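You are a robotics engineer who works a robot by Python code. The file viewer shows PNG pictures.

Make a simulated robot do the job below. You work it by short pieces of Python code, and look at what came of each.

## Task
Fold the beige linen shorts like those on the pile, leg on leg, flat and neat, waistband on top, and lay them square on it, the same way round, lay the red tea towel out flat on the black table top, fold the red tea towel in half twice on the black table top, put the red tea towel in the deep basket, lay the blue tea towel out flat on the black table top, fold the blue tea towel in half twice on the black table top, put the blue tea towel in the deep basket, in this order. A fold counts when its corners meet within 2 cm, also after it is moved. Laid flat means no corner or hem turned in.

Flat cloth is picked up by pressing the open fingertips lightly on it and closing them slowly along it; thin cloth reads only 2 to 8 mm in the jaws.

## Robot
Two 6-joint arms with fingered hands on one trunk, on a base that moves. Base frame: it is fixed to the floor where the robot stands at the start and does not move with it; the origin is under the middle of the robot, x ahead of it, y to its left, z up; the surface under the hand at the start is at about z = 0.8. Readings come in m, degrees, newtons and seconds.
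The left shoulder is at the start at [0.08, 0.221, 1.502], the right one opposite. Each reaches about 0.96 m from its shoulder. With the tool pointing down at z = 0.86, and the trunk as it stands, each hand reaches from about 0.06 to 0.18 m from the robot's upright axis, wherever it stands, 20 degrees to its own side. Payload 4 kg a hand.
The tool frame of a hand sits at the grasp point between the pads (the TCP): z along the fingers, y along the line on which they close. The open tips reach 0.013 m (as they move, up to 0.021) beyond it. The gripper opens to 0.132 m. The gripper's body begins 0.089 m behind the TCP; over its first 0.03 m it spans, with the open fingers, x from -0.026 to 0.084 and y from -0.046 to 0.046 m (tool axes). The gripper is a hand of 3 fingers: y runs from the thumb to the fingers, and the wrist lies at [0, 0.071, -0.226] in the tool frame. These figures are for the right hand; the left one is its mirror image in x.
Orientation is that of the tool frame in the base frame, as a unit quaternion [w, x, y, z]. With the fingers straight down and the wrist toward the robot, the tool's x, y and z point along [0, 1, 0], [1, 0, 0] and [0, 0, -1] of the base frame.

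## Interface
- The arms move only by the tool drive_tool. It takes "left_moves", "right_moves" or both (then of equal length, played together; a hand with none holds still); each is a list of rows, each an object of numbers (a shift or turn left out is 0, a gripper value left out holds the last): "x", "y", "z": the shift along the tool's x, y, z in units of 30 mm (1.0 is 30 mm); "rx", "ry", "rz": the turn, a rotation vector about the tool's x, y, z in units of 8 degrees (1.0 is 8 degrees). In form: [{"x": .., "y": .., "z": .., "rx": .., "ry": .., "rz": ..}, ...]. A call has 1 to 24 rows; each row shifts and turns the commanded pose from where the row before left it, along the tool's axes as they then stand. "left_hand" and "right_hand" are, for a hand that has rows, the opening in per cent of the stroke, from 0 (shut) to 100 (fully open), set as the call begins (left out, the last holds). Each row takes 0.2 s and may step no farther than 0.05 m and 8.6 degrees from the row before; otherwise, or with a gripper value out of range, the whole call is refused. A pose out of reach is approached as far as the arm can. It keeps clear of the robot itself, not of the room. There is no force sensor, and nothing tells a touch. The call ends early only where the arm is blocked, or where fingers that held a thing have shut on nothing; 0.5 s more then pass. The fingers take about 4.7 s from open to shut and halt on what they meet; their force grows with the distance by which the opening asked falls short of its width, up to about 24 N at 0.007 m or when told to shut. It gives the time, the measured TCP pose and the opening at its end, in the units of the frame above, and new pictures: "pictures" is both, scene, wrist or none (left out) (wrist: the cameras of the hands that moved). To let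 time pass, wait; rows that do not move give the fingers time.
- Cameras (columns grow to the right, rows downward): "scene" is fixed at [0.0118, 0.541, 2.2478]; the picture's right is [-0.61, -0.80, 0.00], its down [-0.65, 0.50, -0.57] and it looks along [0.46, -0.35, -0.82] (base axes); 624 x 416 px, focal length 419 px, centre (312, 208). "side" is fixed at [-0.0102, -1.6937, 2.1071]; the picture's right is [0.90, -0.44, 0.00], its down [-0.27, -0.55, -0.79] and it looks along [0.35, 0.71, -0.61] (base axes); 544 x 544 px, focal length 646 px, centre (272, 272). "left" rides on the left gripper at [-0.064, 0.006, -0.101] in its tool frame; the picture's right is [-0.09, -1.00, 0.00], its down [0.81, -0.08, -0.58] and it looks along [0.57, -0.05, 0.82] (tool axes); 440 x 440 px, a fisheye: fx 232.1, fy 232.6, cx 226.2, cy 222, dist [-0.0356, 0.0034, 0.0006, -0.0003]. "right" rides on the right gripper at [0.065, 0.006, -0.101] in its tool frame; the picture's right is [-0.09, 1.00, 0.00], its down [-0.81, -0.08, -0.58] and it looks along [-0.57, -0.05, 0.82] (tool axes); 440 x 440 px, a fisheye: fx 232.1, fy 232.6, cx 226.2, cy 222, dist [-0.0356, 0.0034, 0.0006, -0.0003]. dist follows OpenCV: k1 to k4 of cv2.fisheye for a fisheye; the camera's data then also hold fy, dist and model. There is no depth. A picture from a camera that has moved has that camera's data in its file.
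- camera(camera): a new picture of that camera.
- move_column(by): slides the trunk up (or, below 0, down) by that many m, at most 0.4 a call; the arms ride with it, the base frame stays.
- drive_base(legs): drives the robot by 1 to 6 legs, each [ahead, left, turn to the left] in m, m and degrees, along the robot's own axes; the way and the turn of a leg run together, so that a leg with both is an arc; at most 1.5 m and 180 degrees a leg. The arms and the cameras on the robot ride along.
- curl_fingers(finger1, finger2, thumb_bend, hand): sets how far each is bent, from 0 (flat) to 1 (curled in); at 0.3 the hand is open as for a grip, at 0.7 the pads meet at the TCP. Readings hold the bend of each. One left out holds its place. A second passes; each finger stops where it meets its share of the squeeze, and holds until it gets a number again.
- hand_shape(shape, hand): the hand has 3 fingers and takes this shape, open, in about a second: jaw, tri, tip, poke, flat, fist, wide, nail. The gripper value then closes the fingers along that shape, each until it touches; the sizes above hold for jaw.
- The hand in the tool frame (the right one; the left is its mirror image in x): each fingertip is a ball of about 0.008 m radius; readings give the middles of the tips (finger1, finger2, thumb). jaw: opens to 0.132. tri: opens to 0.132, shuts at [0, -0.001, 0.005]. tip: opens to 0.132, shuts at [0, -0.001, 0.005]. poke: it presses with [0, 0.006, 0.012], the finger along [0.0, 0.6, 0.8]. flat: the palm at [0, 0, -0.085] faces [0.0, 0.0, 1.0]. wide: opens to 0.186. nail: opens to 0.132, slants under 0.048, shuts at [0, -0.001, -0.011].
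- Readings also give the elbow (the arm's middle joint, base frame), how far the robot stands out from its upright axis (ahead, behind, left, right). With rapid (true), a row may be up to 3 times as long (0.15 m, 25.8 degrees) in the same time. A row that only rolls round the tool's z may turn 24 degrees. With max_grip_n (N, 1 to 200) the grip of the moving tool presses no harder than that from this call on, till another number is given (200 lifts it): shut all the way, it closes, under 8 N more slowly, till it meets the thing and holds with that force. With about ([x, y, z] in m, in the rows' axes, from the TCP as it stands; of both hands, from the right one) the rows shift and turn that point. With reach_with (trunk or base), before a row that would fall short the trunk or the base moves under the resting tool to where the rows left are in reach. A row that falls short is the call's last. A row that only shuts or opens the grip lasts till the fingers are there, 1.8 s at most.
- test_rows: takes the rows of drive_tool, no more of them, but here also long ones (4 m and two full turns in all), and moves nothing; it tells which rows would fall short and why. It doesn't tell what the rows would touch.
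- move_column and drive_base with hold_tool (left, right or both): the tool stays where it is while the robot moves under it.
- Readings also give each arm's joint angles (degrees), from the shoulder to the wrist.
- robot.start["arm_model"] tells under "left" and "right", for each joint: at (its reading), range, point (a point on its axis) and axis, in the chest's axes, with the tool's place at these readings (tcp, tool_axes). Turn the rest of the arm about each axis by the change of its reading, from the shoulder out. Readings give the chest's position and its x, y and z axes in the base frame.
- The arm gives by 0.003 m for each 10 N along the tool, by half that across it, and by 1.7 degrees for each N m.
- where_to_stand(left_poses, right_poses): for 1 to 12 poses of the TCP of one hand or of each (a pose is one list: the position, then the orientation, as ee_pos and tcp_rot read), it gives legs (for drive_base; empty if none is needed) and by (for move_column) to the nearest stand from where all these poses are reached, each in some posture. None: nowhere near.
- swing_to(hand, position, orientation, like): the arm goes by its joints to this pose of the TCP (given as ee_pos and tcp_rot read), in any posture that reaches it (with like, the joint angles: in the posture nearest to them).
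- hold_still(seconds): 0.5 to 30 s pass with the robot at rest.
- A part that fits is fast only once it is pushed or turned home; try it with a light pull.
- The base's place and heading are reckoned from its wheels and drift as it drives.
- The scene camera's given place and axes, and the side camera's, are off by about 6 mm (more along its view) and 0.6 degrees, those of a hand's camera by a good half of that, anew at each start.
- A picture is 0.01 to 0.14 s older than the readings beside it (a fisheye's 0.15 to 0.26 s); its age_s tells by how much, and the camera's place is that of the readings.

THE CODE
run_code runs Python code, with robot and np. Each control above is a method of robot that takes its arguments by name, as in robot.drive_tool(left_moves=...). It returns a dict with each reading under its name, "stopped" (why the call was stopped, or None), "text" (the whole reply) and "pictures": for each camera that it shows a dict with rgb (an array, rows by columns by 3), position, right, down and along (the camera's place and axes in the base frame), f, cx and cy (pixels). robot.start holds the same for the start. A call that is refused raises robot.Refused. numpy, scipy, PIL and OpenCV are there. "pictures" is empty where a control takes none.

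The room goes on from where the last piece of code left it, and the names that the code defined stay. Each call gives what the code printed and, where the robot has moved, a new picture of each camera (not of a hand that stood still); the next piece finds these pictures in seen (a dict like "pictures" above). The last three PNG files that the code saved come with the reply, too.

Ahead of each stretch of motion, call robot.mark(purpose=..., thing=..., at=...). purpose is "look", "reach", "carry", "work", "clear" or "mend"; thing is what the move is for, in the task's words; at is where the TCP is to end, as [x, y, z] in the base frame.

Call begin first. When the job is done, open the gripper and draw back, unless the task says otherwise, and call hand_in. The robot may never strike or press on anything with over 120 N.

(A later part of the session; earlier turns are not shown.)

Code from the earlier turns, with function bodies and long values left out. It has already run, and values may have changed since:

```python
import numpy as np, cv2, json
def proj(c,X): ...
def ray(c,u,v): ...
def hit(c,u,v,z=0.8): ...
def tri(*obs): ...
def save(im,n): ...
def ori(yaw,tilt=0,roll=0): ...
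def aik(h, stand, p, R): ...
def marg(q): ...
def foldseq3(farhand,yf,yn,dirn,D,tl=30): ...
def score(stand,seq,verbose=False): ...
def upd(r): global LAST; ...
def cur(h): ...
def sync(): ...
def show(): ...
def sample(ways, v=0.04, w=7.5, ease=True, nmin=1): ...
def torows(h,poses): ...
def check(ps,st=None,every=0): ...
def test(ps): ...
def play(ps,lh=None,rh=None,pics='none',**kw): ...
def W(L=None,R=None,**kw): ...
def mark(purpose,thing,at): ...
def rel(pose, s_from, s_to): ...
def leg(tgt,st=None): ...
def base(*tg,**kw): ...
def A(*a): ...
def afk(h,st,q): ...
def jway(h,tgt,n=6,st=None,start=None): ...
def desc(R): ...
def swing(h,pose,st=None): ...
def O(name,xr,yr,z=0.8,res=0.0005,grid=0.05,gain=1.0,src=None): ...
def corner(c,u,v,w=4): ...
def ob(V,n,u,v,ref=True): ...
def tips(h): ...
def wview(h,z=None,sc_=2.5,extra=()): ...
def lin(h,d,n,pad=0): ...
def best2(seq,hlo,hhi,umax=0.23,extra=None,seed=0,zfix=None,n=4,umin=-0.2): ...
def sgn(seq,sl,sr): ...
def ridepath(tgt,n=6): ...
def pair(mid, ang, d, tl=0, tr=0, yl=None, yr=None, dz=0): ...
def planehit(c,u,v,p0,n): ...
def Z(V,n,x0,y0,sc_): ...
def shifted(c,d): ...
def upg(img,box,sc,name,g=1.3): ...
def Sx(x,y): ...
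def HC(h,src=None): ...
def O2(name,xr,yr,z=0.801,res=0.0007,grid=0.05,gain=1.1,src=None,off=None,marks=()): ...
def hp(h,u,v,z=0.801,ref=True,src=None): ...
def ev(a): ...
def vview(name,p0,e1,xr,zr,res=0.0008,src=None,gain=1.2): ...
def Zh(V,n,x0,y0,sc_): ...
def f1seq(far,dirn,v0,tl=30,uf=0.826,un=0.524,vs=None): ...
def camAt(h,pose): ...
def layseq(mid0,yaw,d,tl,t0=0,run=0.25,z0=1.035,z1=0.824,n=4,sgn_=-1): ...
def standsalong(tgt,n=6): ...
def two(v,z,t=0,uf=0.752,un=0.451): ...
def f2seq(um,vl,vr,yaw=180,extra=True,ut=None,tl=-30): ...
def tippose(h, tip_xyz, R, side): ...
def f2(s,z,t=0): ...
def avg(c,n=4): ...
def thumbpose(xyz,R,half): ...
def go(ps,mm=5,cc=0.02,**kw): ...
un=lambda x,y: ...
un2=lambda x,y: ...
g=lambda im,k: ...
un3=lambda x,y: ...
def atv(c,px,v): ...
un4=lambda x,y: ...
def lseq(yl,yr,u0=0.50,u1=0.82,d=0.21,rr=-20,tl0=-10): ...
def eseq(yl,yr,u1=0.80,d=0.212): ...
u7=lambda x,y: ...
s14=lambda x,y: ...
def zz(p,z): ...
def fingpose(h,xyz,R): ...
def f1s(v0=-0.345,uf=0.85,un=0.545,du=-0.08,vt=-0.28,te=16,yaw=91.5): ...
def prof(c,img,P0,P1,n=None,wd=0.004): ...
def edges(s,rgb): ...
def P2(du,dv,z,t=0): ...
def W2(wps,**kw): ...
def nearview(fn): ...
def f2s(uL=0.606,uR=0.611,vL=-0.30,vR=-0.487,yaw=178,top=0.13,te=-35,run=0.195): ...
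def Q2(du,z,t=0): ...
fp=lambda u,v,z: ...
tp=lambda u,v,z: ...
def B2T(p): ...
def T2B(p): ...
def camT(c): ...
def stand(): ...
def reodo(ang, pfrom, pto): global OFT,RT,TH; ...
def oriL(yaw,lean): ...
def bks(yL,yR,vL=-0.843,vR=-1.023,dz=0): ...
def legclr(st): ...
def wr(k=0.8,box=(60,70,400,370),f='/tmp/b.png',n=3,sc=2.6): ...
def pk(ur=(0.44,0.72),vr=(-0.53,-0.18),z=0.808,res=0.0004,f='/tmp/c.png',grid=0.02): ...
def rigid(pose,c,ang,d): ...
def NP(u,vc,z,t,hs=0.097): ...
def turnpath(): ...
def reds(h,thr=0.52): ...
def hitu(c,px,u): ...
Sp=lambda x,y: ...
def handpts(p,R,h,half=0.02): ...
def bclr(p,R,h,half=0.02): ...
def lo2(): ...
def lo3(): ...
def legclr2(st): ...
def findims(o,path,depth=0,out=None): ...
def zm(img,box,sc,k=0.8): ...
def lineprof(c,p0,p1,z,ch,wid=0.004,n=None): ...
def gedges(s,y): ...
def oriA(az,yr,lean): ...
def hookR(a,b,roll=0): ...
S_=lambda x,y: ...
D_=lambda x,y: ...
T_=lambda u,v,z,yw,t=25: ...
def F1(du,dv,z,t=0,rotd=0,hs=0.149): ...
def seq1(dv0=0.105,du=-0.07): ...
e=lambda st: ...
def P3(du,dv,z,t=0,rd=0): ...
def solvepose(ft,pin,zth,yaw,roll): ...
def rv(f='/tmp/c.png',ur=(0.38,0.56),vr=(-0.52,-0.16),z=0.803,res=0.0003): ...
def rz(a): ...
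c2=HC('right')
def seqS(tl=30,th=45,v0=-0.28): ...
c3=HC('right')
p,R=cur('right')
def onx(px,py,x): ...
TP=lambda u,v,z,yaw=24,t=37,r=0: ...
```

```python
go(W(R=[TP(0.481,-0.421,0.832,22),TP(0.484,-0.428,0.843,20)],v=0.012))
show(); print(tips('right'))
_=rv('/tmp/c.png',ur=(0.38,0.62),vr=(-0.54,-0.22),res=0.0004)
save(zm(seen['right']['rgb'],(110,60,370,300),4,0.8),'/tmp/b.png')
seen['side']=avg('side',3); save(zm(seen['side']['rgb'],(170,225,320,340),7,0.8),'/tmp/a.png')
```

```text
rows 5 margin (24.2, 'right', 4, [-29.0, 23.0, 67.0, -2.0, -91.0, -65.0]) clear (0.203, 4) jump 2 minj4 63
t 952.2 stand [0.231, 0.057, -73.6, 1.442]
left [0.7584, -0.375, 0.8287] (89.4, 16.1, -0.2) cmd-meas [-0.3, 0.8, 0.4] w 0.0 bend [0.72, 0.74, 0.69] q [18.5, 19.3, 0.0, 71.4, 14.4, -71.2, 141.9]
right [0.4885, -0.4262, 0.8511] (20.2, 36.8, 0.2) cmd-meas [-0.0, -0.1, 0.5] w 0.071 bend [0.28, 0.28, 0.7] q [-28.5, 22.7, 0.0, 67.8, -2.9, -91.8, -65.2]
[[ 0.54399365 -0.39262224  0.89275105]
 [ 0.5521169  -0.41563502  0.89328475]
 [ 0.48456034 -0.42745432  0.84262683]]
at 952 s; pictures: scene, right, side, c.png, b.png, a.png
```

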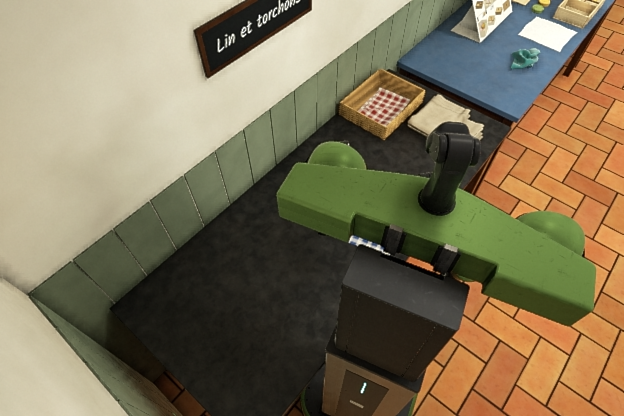

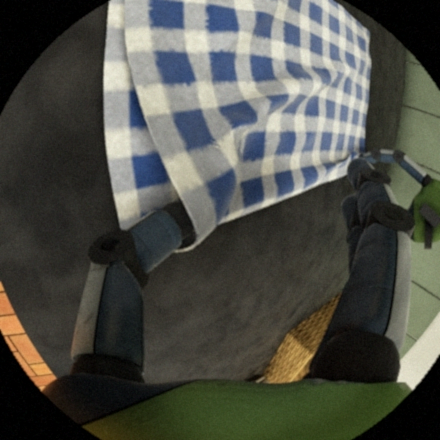

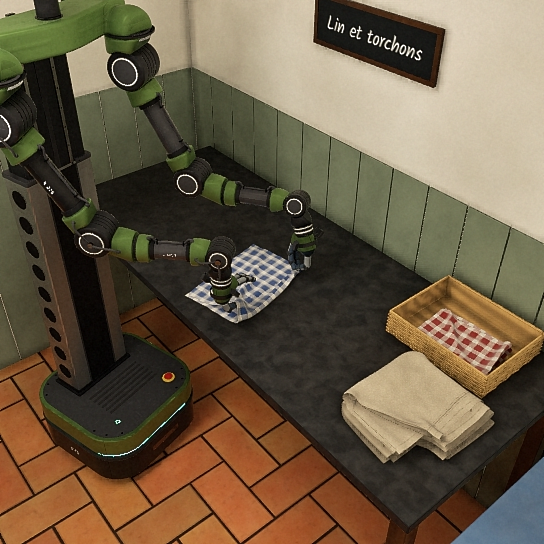

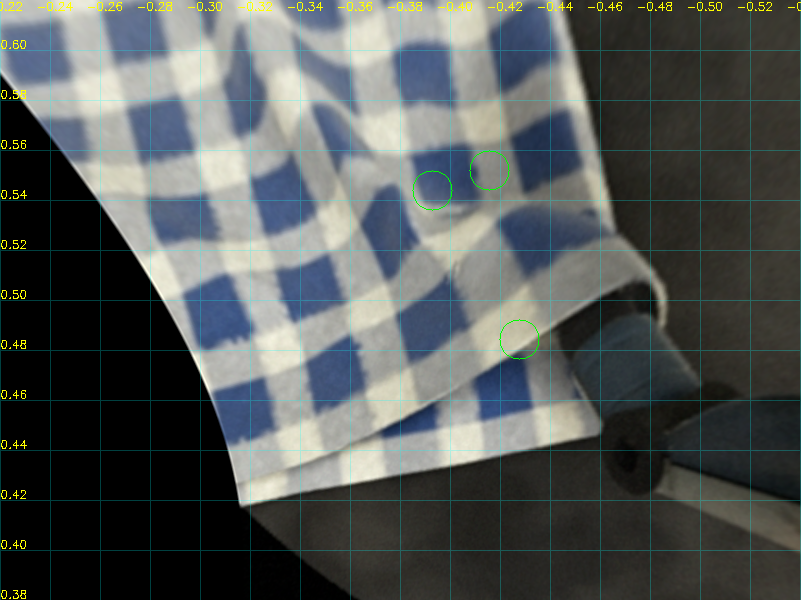

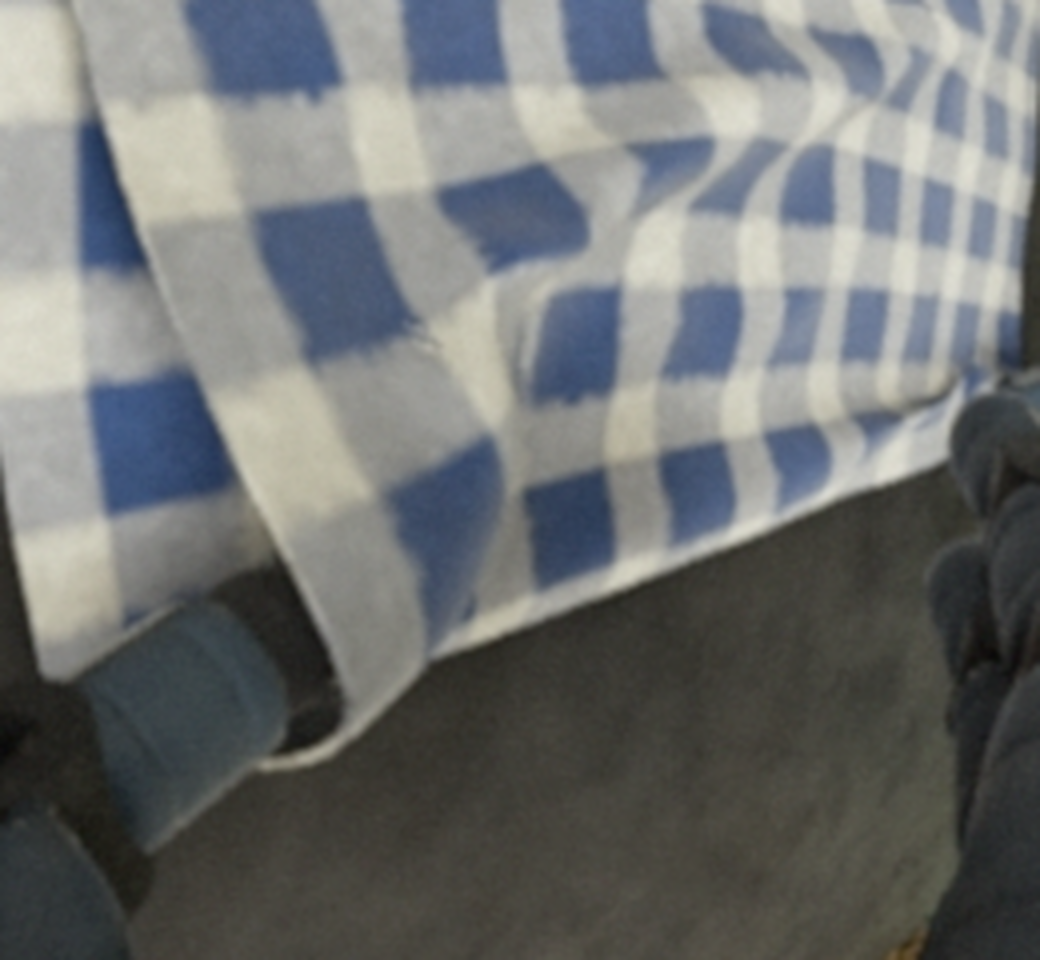

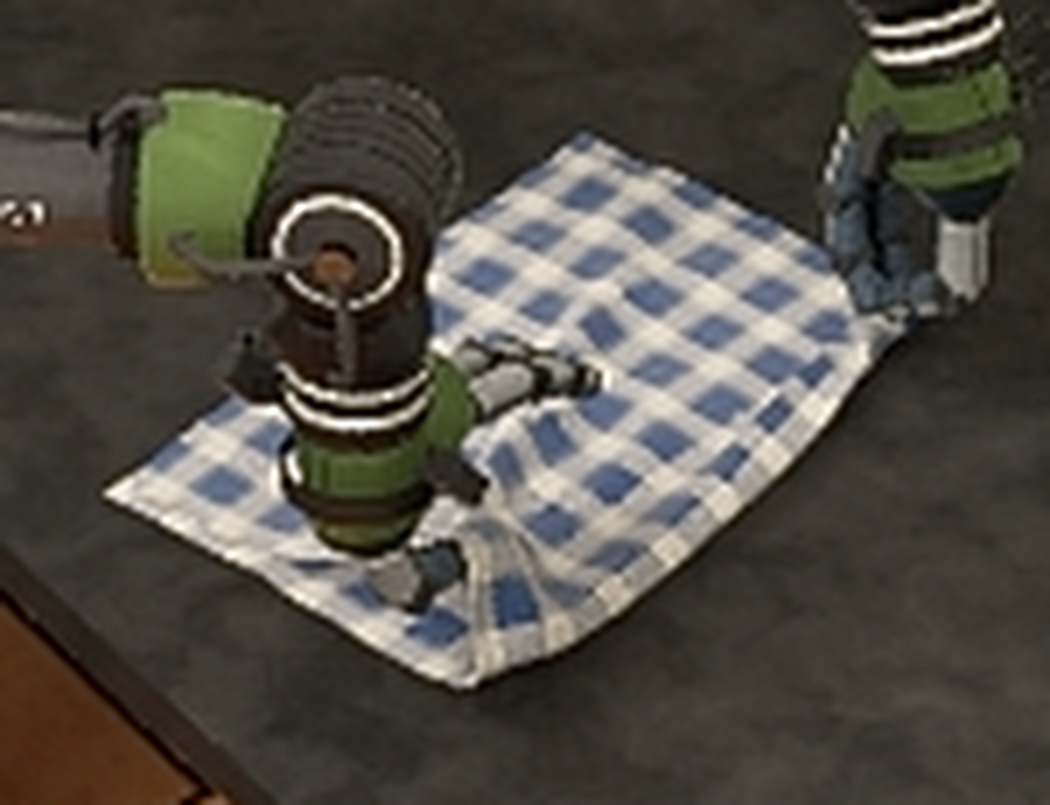

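```python
go(W(R=[TP(0.490,-0.440,0.836,18,39),TP(0.493,-0.452,0.824,16,41),TP(0.494,-0.458,0.816,16,41)],v=0.008))
show(); print(tips('right'))
_=rv('/tmp/c.png',ur=(0.38,0.70),vr=(-0.54,-0.22),res=0.0004)
save(zm(seen['right']['rgb'],(110,40,390,300),4,0.8),'/tmp/b.png')
seen['side']=avg('side',3); save(zm(seen['side']['rgb'],(170,225,320,340),7,0.8),'/tmp/a.png')
```

```text
rows 7 margin (25.0, 'right', 0, [-29.0, 23.0, 66.0, -2.0, -90.0, -65.0]) clear (0.199, 2) jump 2 minj4 55
t 954.2 stand [0.231, 0.057, -73.6, 1.442]
left [0.7583, -0.3748, 0.8288] (89.4, 16.1, -0.2) cmd-meas [-0.2, 0.6, 0.3] w 0.0 bend [0.72, 0.74, 0.69] q [18.5, 19.3, 0.0, 71.4, 14.4, -71.2, 141.9]
right [0.4984, -0.4571, 0.8246] (16.1, 40.8, 0.1) cmd-meas [-0.4, 0.2, 0.3] w 0.071 bend [0.28, 0.28, 0.7] q [-25.7, 27.1, 0.0, 55.3, 0.8, -82.0, -63.9]
[[ 0.55320621 -0.42833062  0.87056628]
 [ 0.55962469 -0.45187614  0.87108775]
 [ 0.49493982 -0.45782881  0.81585874]]
at 954 s; pictures: scene, right, side, c.png, b.png, a.png
```

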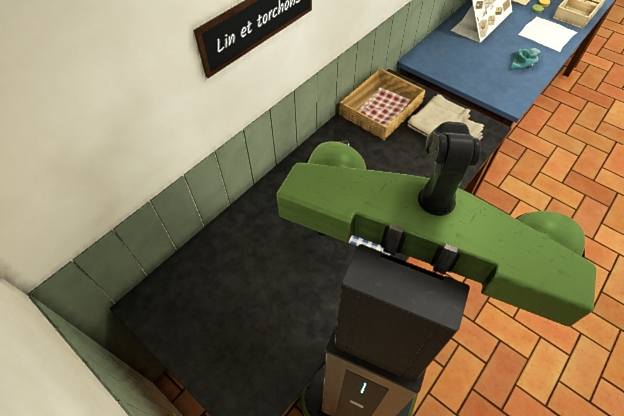

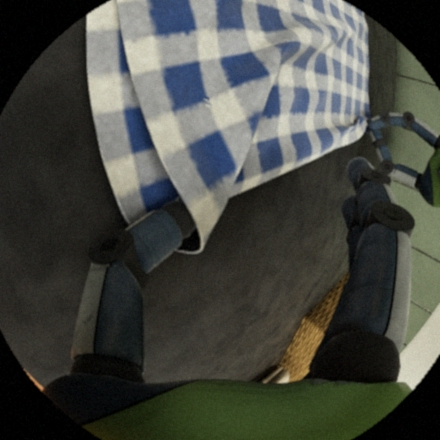

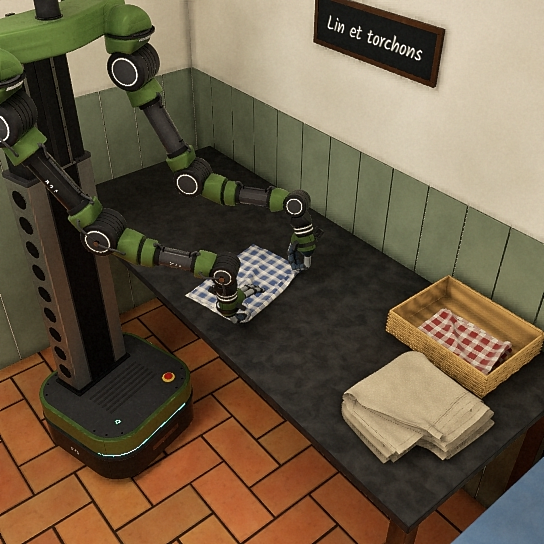

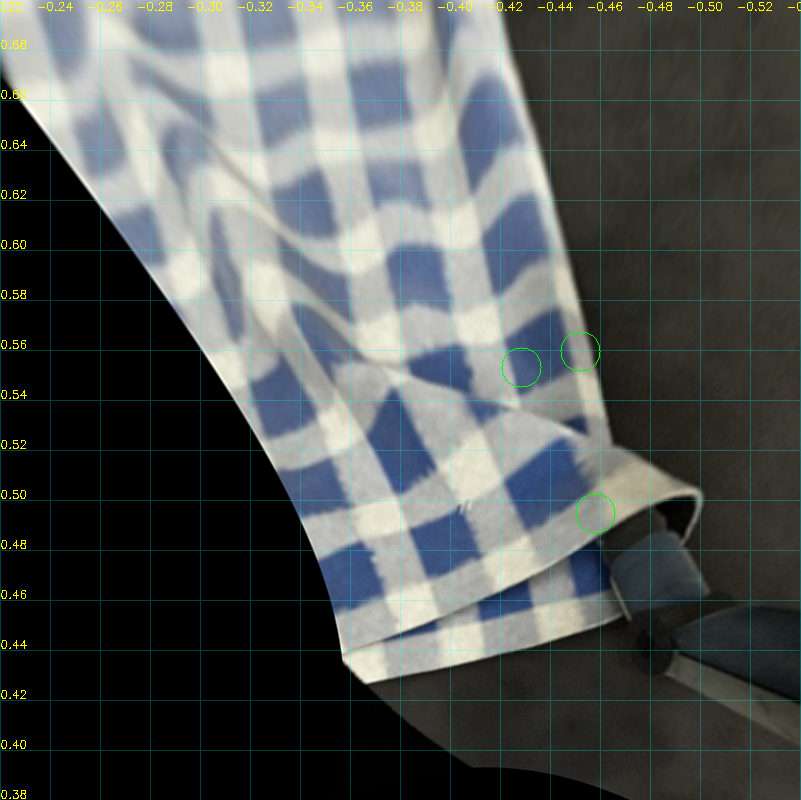

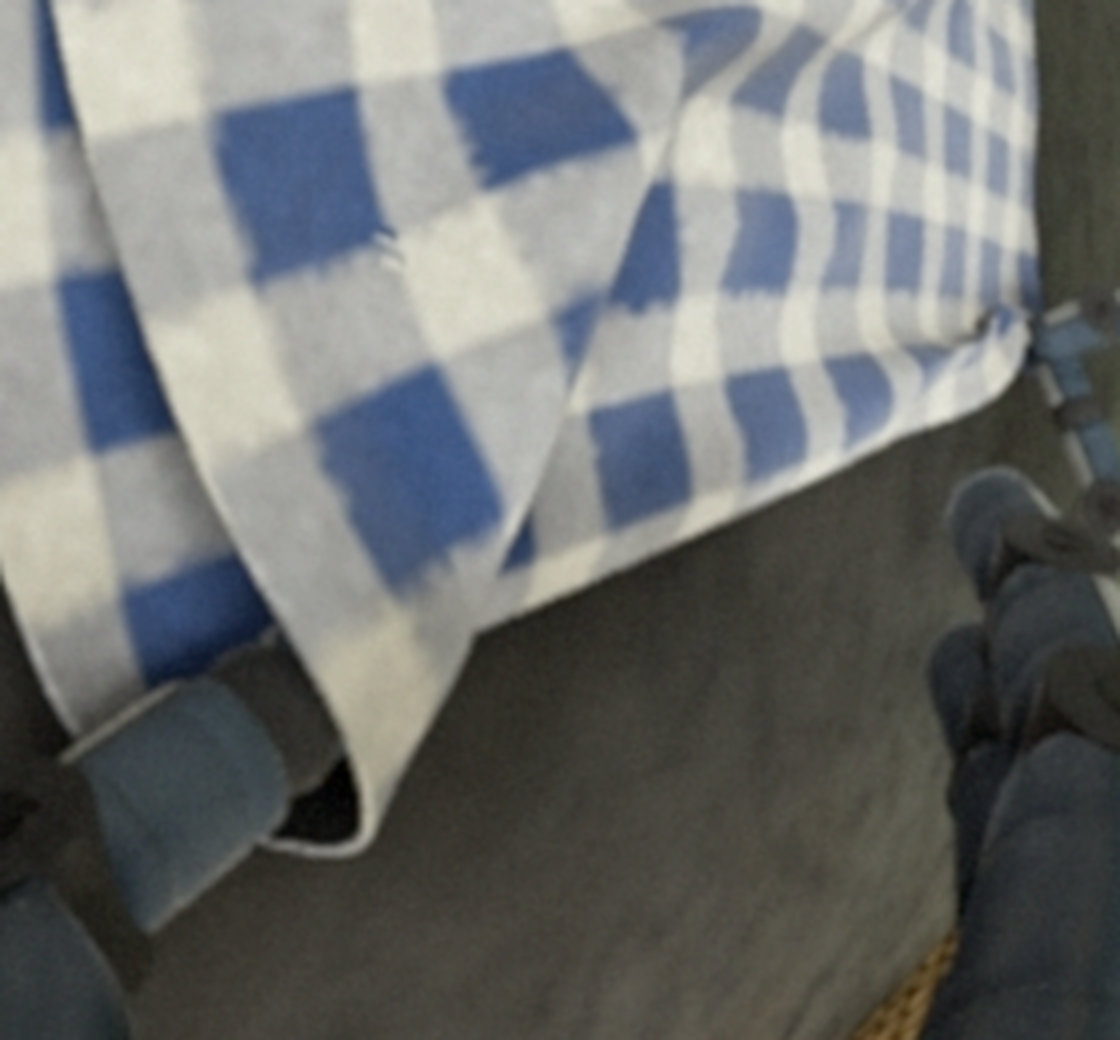

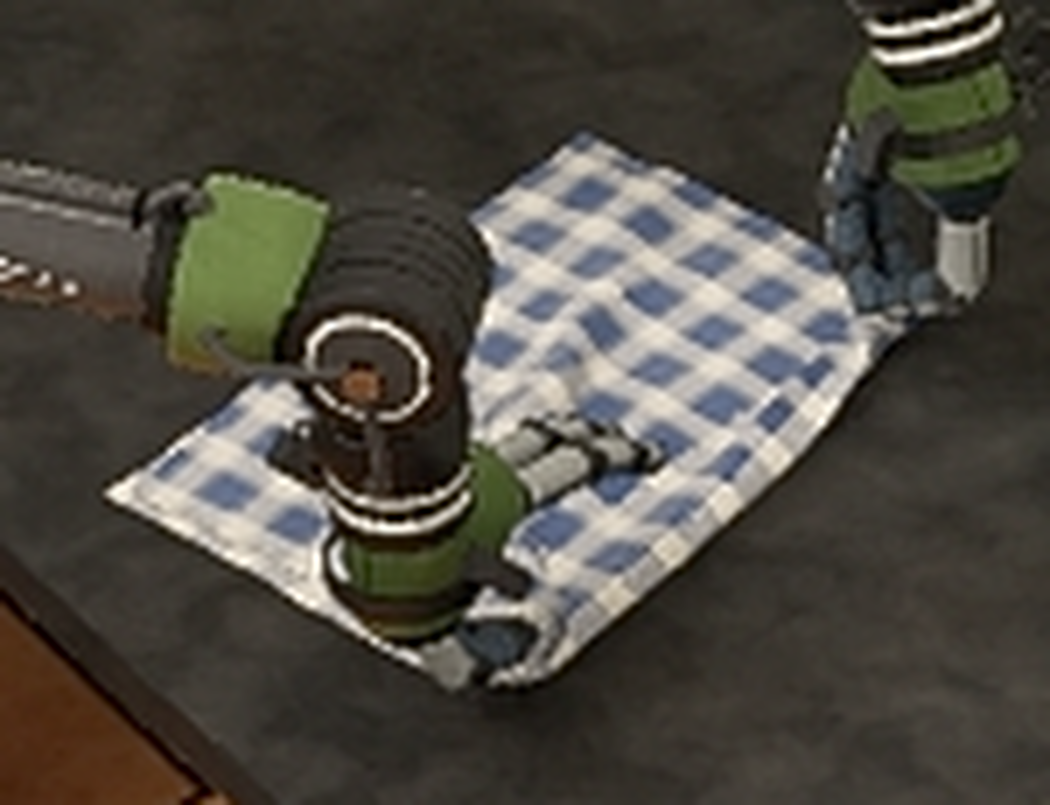

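```python
DL=A(0,0.59,0.807); DL/=np.linalg.norm(DL)
def oriT(b,s,phi):
    # thumb link points at azimuth b, s deg down; pad rolled phi deg from up toward the right (-v)
    b_,s_,p_=np.radians([b,s,phi])
    d=A(np.cos(b_)*np.cos(s_),np.sin(b_)*np.cos(s_),-np.sin(s_))
    upv=A(0,0,1)-d*d[2]; upv/=np.linalg.norm(upv); rt=np.cross(d,upv)
    n=np.cos(p_)*upv+np.sin(p_)*rt
    nt=A(0,DL[2],-DL[1]); xt=A(1,0,0)
    Mt=np.c_[DL,nt,np.cross(DL,nt)]; Mw=np.c_[d,n,np.cross(d,n)]
    return Mw@Mt.T
print(desc(oriT(16,12.8,0)))
TT=lambda u,v,z,b,s,phi: thumbpose((u,v,z),oriT(b,s,phi),0.009)
st=stand()
for b in(10,0,-10,-20):
  for phi in(45,60,75,90):
    p,R=TT(0.488,-0.465,0.819,b,16,phi)
    q,pt=aik('right',st,p,R)
    f=[p+R@A(x,y,0.005) for y in(0.074,0.008) for x in(-0.012,0.012)]
    kn=p+R@A(-0.012,0.075,-0.05); body=min((p+R@A(x,y,-0.089))[2] for x in(-0.028,) for y in(-0.046,0.046))
    print(b,phi,q.round(0),'m %.0f'%marg(q),'fing z',np.round([k[2] for k in f],3),'kn %.3f body %.3f'%(kn[2],body),'y',R[:,1].round(2))
```

```text
(16.0, 41.0, 0.0)
10 45 [ -19.   48.  -23.   20. -101.  -56.] m -37 fing z [0.842 0.859 0.817 0.833] kn 0.877 body 0.844 y [ 0.81 -0.44  0.39]
10 60 [ -17.   47.  -44.   27. -113.  -51.] m -58 fing z [0.827 0.847 0.812 0.832] kn 0.855 body 0.834 y [ 0.79 -0.57  0.23]
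10 75 [ -15.   45.  -64.   36. -123.  -45.] m -78 fing z [0.811 0.833 0.808 0.83 ] kn 0.831 body 0.826 y [ 0.75 -0.66  0.04]
10 90 [ -14.   43.  -80.   47. -131.  -36.] m -94 fing z [0.794 0.817 0.804 0.828] kn 0.806 body 0.804 y [ 0.7  -0.7  -0.16]
0 45 [-18.  47. -12.  25. -97. -49.] m -26 fing z [0.842 0.859 0.817 0.833] kn 0.877 body 0.844 y [ 0.72 -0.57  0.39]
0 60 [ -15.   46.  -32.   34. -108.  -45.] m -46 fing z [0.827 0.847 0.812 0.832] kn 0.855 body 0.834 y [ 0.68 -0.7   0.23]
0 75 [ -13.   44.  -51.   43. -117.  -40.] m -65 fing z [0.811 0.833 0.808 0.83 ] kn 0.831 body 0.826 y [ 0.62 -0.78  0.04]
0 90 [ -12.   41.  -66.   54. -125.  -32.] m -80 fing z [0.794 0.817 0.804 0.828] kn 0.806 body 0.804 y [ 0.57 -0.81 -0.16]
-10 45 [-17.  46.  -1.  30. -93. -42.] m -15 fing z [0.842 0.859 0.817 0.833] kn 0.877 body 0.844 y [ 0.61 -0.69  0.39]
-10 60 [ -14.   44.  -19.   39. -102.  -40.] m -33 fing z [0.827 0.847 0.812 0.832] kn 0.855 body 0.834 y [ 0.55 -0.81  0.23]
-10 75 [ -12.   42.  -37.   49. -111.  -36.] m -51 fing z [0.811 0.833 0.808 0.83 ] kn 0.831 body 0.826 y [ 0.48 -0.88  0.04]
-10 90 [ -10.   40.  -52.   61. -118.  -30.] m -66 fing z [0.794 0.817 0.804 0.828] kn 0.806 body 0.804 y [ 0.42 -0.89 -0.16]
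-20 45 [-16.  45.  11.  35. -87. -36.] m -3 fing z [0.842 0.859 0.817 0.833] kn 0.877 body 0.844 y [ 0.49 -0.78  0.39]
-20 60 [-13.  43.  -6.  45. -96. -35.] m -20 fing z [0.827 0.847 0.812 0.832] kn 0.855 body 0.834 y [ 0.4  -0.89  0.23]
-20 75 [ -11.   40.  -22.   56. -104.  -33.] m -36 fing z [0.811 0.833 0.808 0.83 ] kn 0.831 body 0.826 y [ 0.32 -0.95  0.04]
-20 90 [  -9.   38.  -38.   67. -111.  -28.] m -52 fing z [0.794 0.817 0.804 0.828] kn 0.806 body 0.804 y [ 0.26 -0.95 -0.16]
at 954 s; pictures: none, as the robot has not moved
```

```python
go(W(R=[TP(0.4945,-0.465,0.8145,15,41),TP(0.495,-0.4715,0.8135,14,41)],v=0.004))
show(); print(tips('right'))
_=rv('/tmp/c.png',ur=(0.38,0.70),vr=(-0.54,-0.22),res=0.0004)
save(zm(seen['right']['rgb'],(80,20,390,300),4,0.8),'/tmp/b.png')
seen['side']=avg('side',3); save(zm(seen['side']['rgb'],(170,225,320,340),7,0.8),'/tmp/a.png')
```

```text
rows 5 margin (34.3, 'right', 0, [-26.0, 27.0, 54.0, 1.0, -81.0, -64.0]) clear (0.202, 0) jump 1 minj4 51
t 955.6 stand [0.231, 0.057, -73.6, 1.442]
left [0.7584, -0.3749, 0.8288] (89.4, 16.1, -0.2) cmd-meas [-0.3, 0.7, 0.3] w 0.0 bend [0.72, 0.74, 0.69] q [18.5, 19.3, 0.0, 71.4, 14.4, -71.2, 141.9]
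right [0.4989, -0.4703, 0.8222] (14.2, 40.8, 0.0) cmd-meas [0.1, -0.2, 0.2] w 0.071 bend [0.28, 0.28, 0.7] q [-25.0, 28.8, 0.0, 52.2, 0.8, -80.4, -62.7]
[[ 0.55462941 -0.44336515  0.86814687]
 [ 0.56022757 -0.46711766  0.86872931]
 [ 0.49541937 -0.47095638  0.81345751]]
at 956 s; pictures: scene, right, side, c.png, b.png, a.png
```

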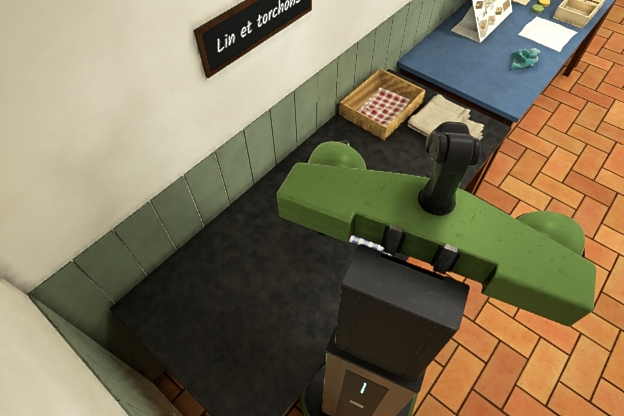

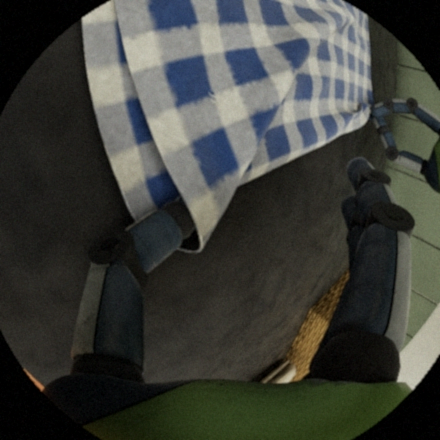

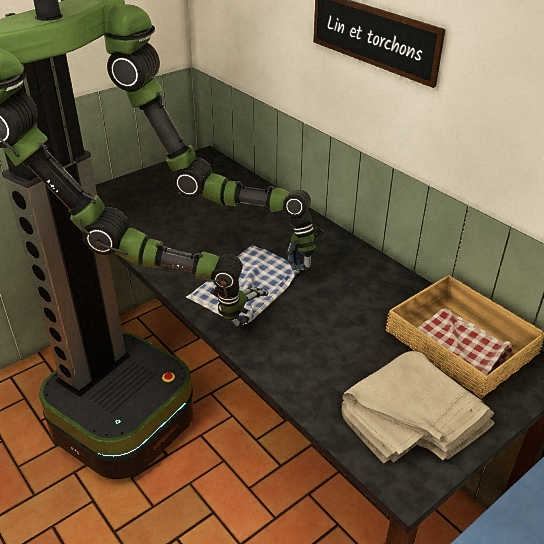

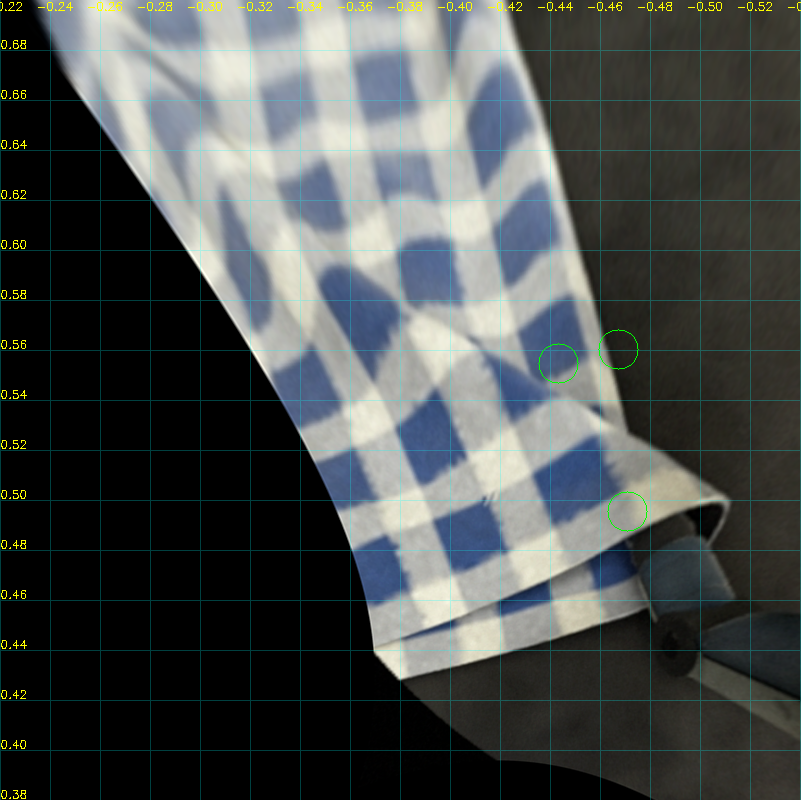

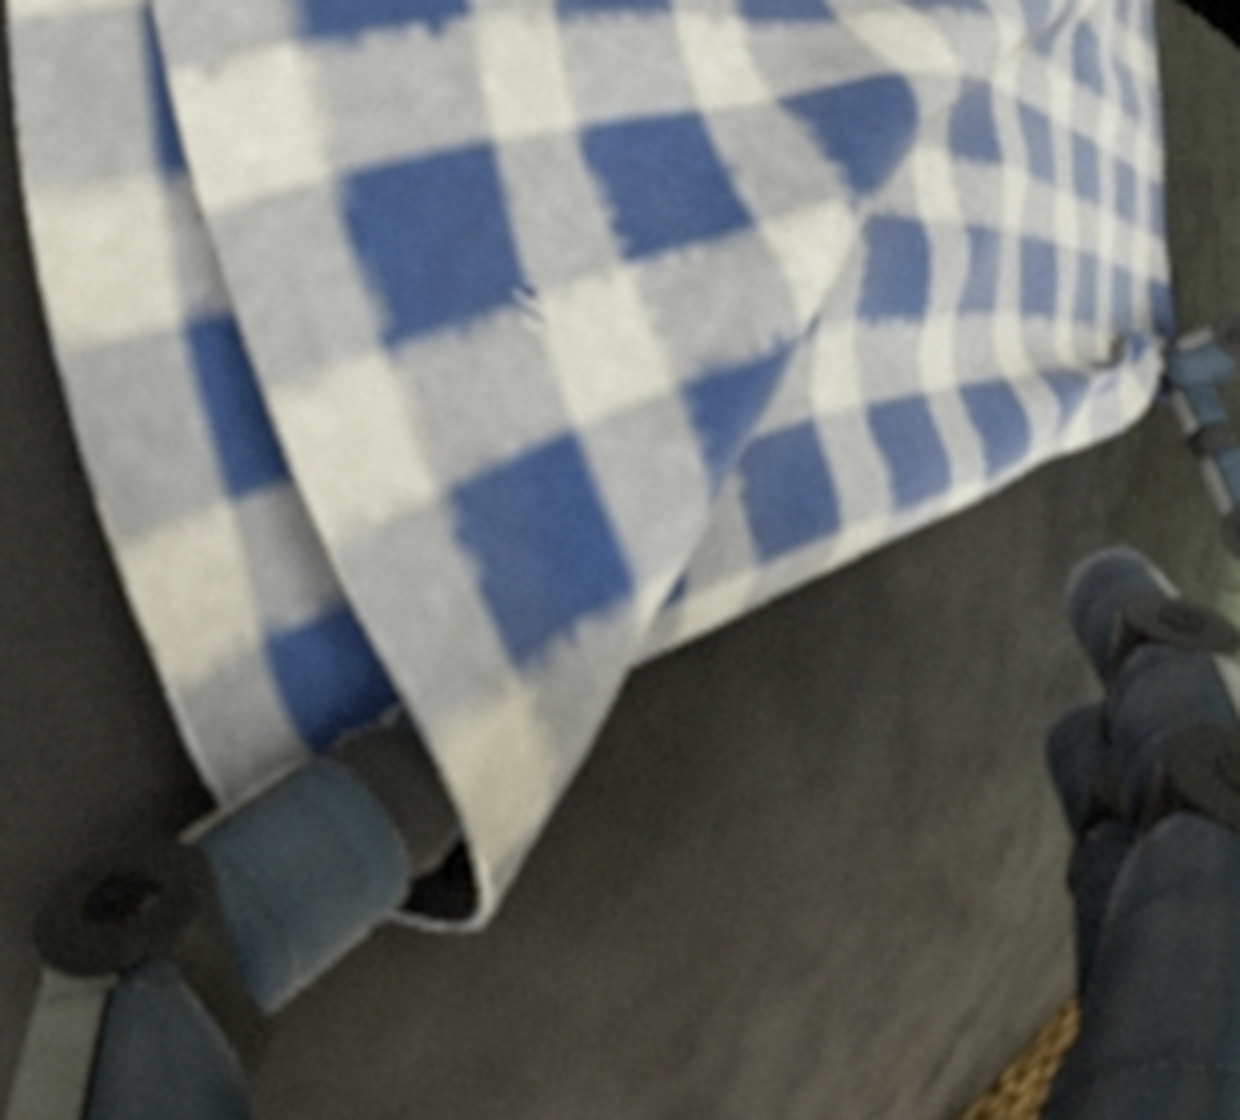

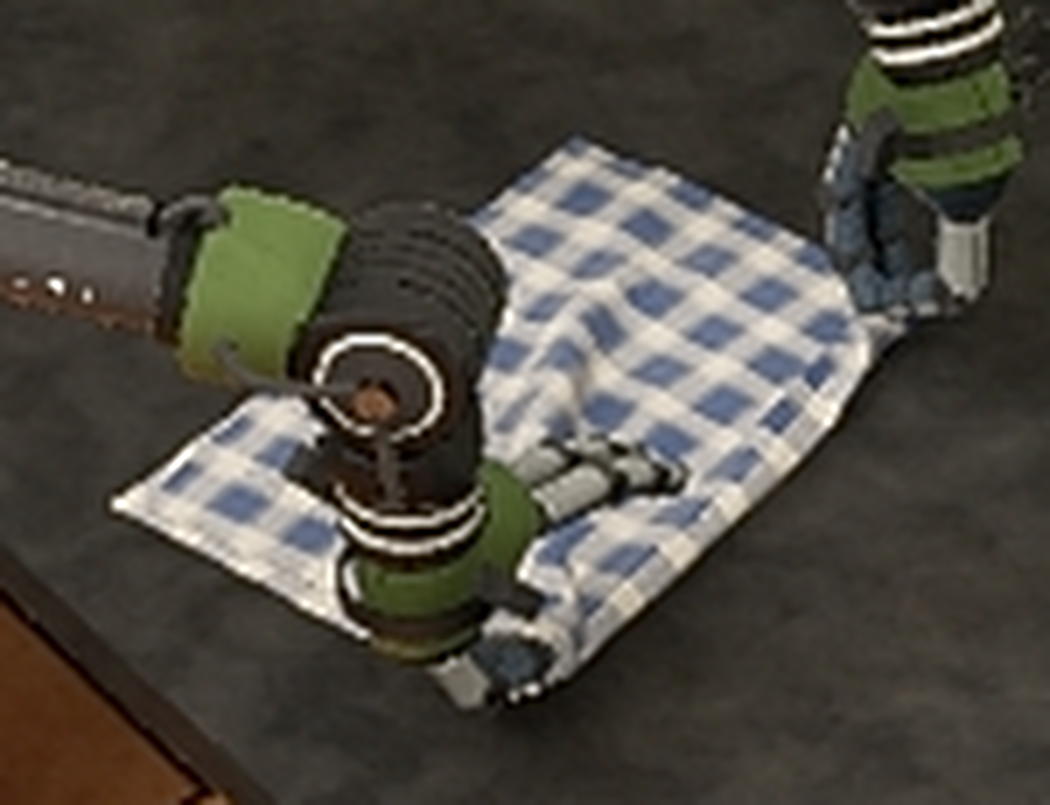

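```python
seen['left']=avg('left',4)
save(zm(seen['left']['rgb'],(130,220,330,400),6,0.75),'/tmp/b.png')
seen['side']=avg('side',8); save(zm(seen['side']['rgb'],(215,280,280,335),16,0.8),'/tmp/a.png')
c4=HC('right')
print([np.round(hit(c4,80+480/4,20+925/4,z),3) for z in(0.82,0.825,0.83,0.835)])
print('tip px',proj(c4,tips('right')[2]))
```

```text
[array([ 0.487, -0.497,  0.82 ]), array([ 0.483, -0.493,  0.825]), array([ 0.48 , -0.489,  0.83 ]), array([ 0.476, -0.485,  0.835])]
tip px [207.6392728 199.6046609]
at 956 s; pictures: b.png, a.png
```

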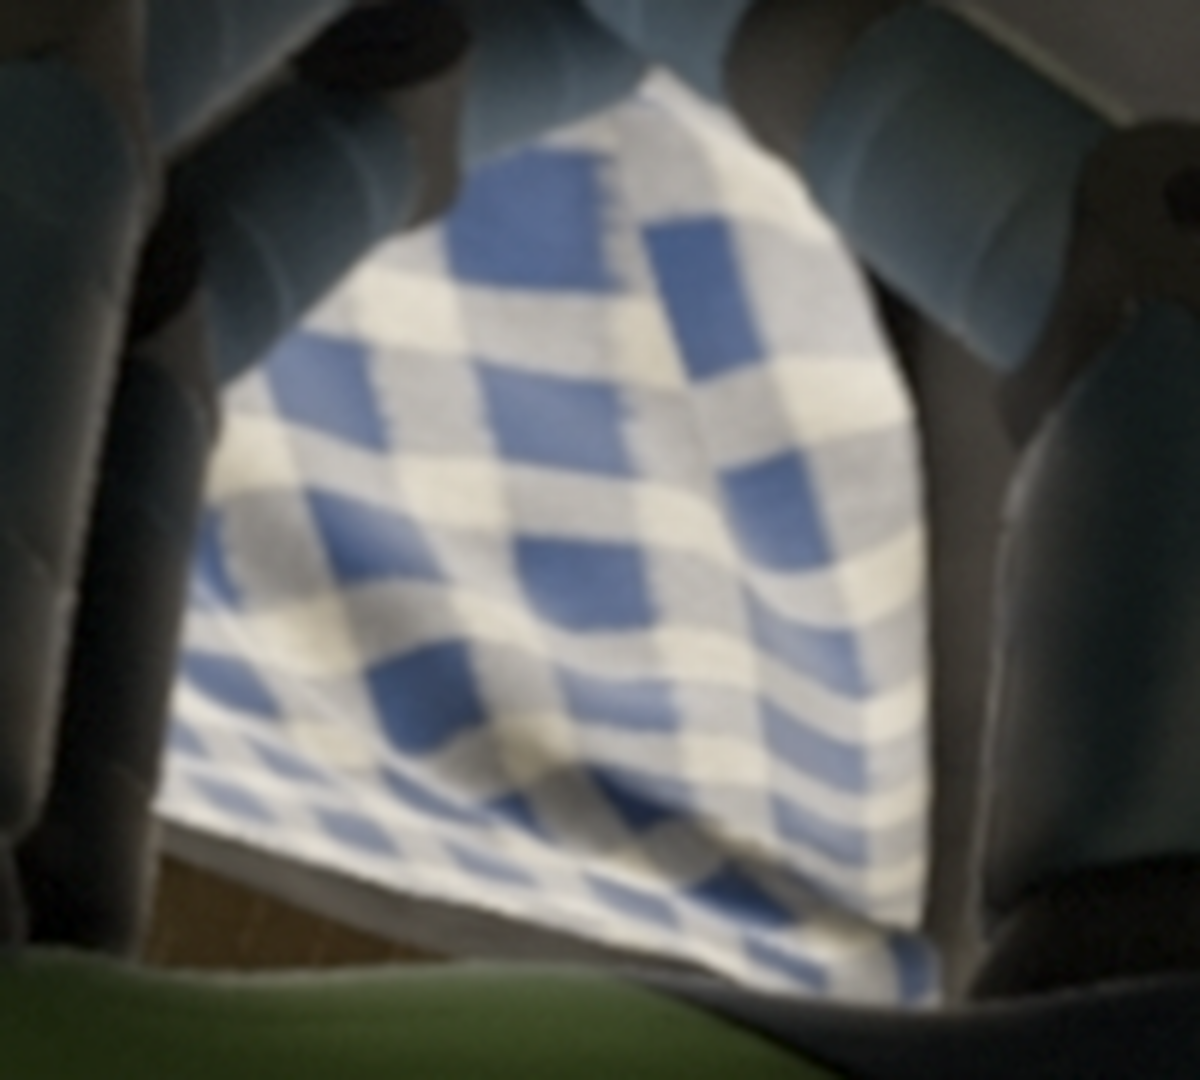

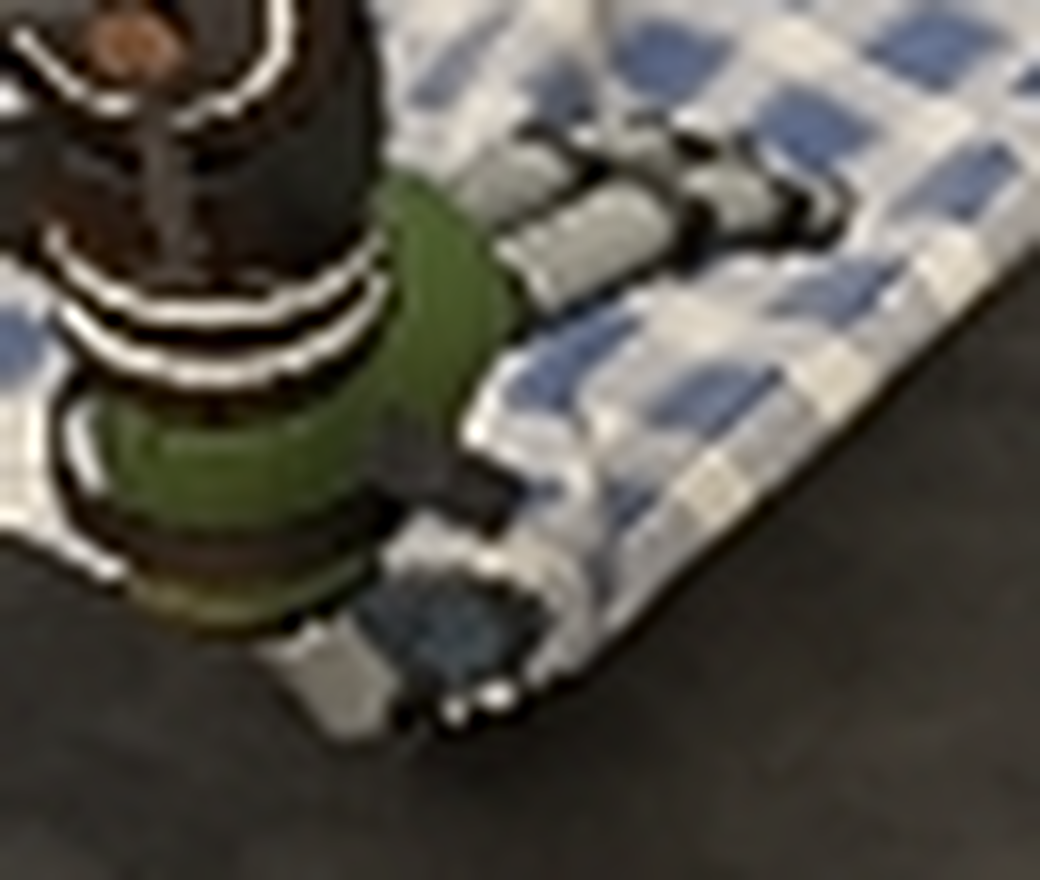

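```python
seen['left']=avg('left',8)
save(zm(seen['left']['rgb'],(150,130,300,260),8,0.6),'/tmp/b.png')
save(O2('left',(0.62,0.82),(-0.46,-0.12),z=0.806,res=0.0003,grid=0.02),'/tmp/c.png')
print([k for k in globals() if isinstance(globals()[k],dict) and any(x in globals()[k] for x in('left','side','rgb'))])
import os; print(sorted(os.listdir('/tmp'))[:50])
```

```text
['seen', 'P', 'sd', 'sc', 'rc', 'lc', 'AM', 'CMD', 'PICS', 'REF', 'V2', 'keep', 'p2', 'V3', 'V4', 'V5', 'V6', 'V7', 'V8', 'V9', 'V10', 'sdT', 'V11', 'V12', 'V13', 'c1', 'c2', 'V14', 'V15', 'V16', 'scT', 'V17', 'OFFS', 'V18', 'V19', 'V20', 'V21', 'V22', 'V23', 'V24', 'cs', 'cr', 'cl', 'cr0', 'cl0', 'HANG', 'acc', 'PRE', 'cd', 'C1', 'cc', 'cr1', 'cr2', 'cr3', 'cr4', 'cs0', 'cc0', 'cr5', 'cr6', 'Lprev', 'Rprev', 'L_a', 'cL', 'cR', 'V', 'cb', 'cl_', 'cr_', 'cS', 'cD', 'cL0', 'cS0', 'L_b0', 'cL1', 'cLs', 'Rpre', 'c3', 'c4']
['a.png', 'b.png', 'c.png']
at 956 s; pictures: b.png, c.png
```

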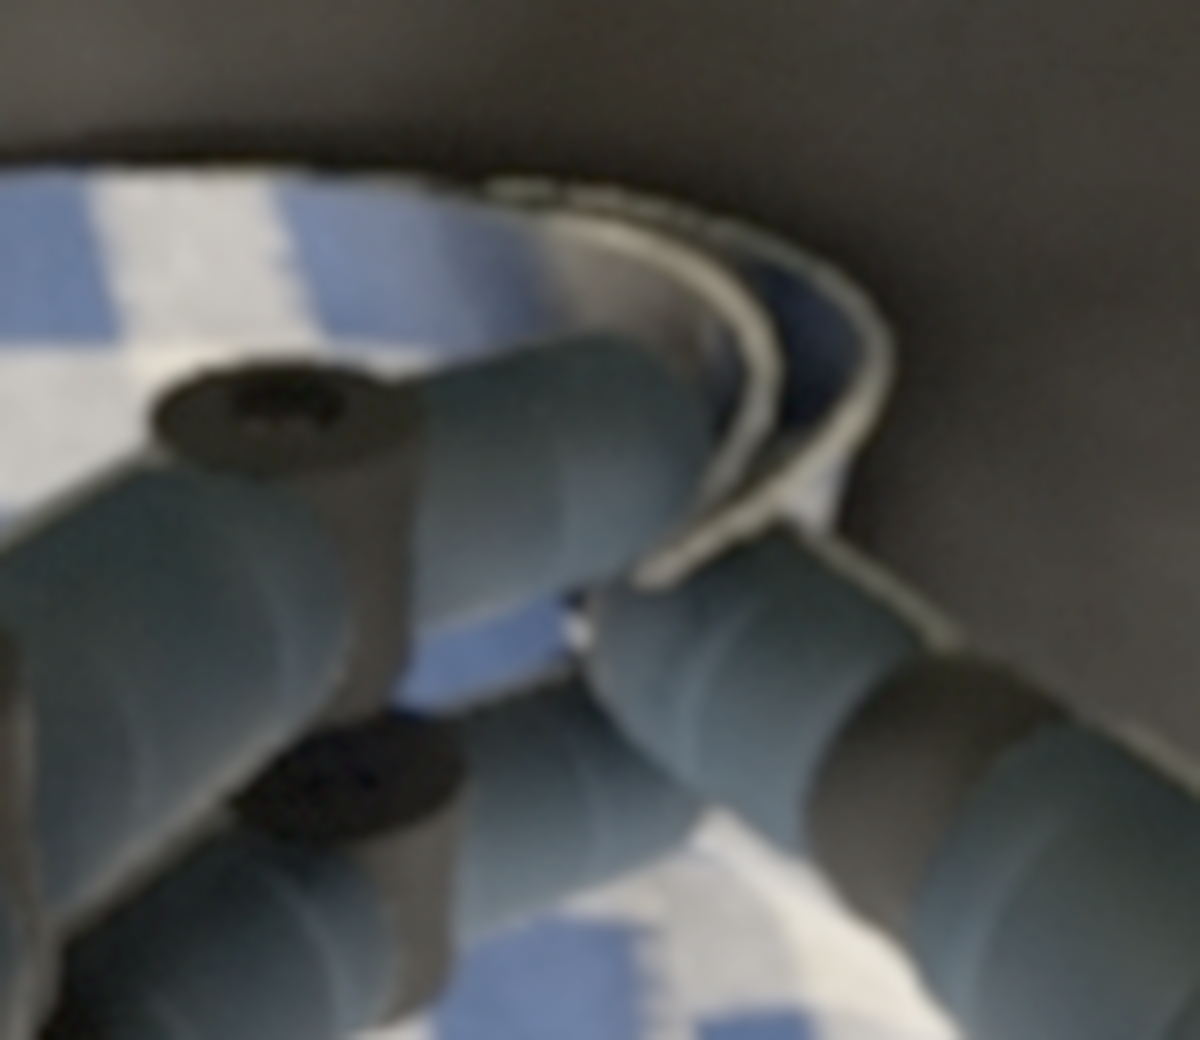

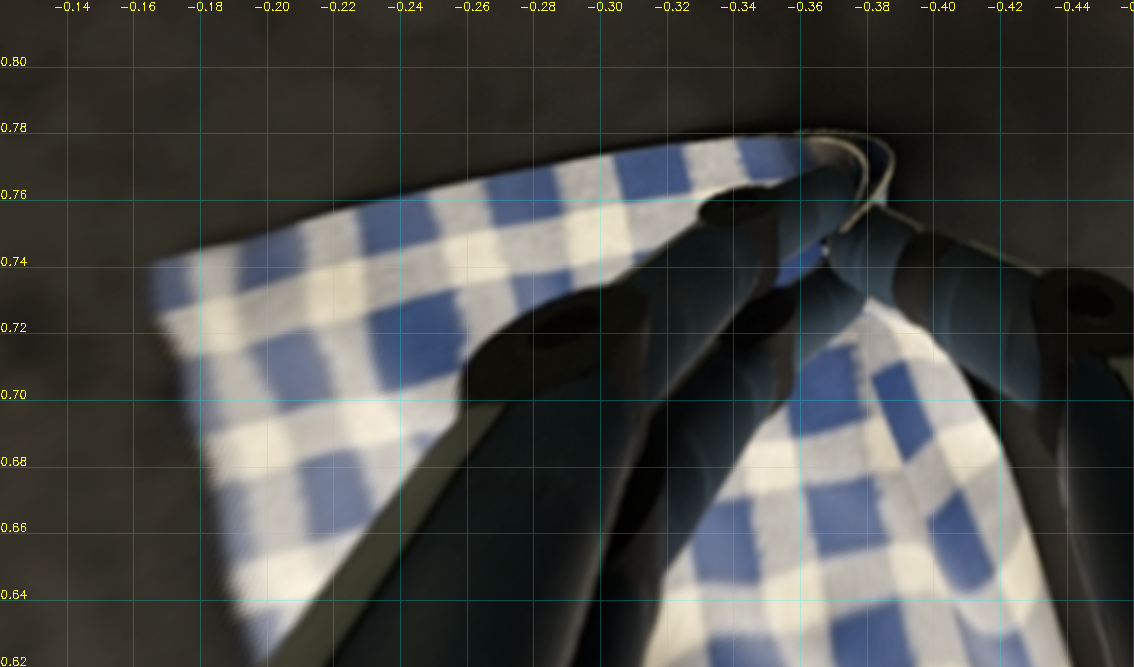

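```python
r=upd(robot.curl_fingers(finger1=0.76,finger2=0.76,hand='right'))
r=upd(robot.hold_still(seconds=2.5))
show(); print(tips('right'))
seen['right']=avg('right',3)
save(zm(seen['right']['rgb'],(80,20,390,300),4,0.8),'/tmp/b.png')
```

```text
t 959.5 stand [0.231, 0.057, -73.6, 1.442]
left [0.7584, -0.3749, 0.8288] (89.4, 16.1, -0.2) cmd-meas [-0.3, 0.7, 0.3] w 0.0 bend [0.72, 0.74, 0.69] q [18.5, 19.3, 0.0, 71.4, 14.4, -71.2, 141.9]
right [0.4989, -0.4702, 0.8222] (14.2, 40.8, 0.0) cmd-meas [0.1, -0.3, 0.2] w 0.0019 bend [0.74, 0.75, 0.7] q [-25.0, 28.8, 0.0, 52.2, 0.7, -80.5, -62.7]
[[ 0.49568101 -0.45883494  0.82202071]
 [ 0.5019082  -0.48201601  0.82219353]
 [ 0.49369909 -0.47118895  0.81075127]]
at 960 s; pictures: scene, right, side, b.png
```

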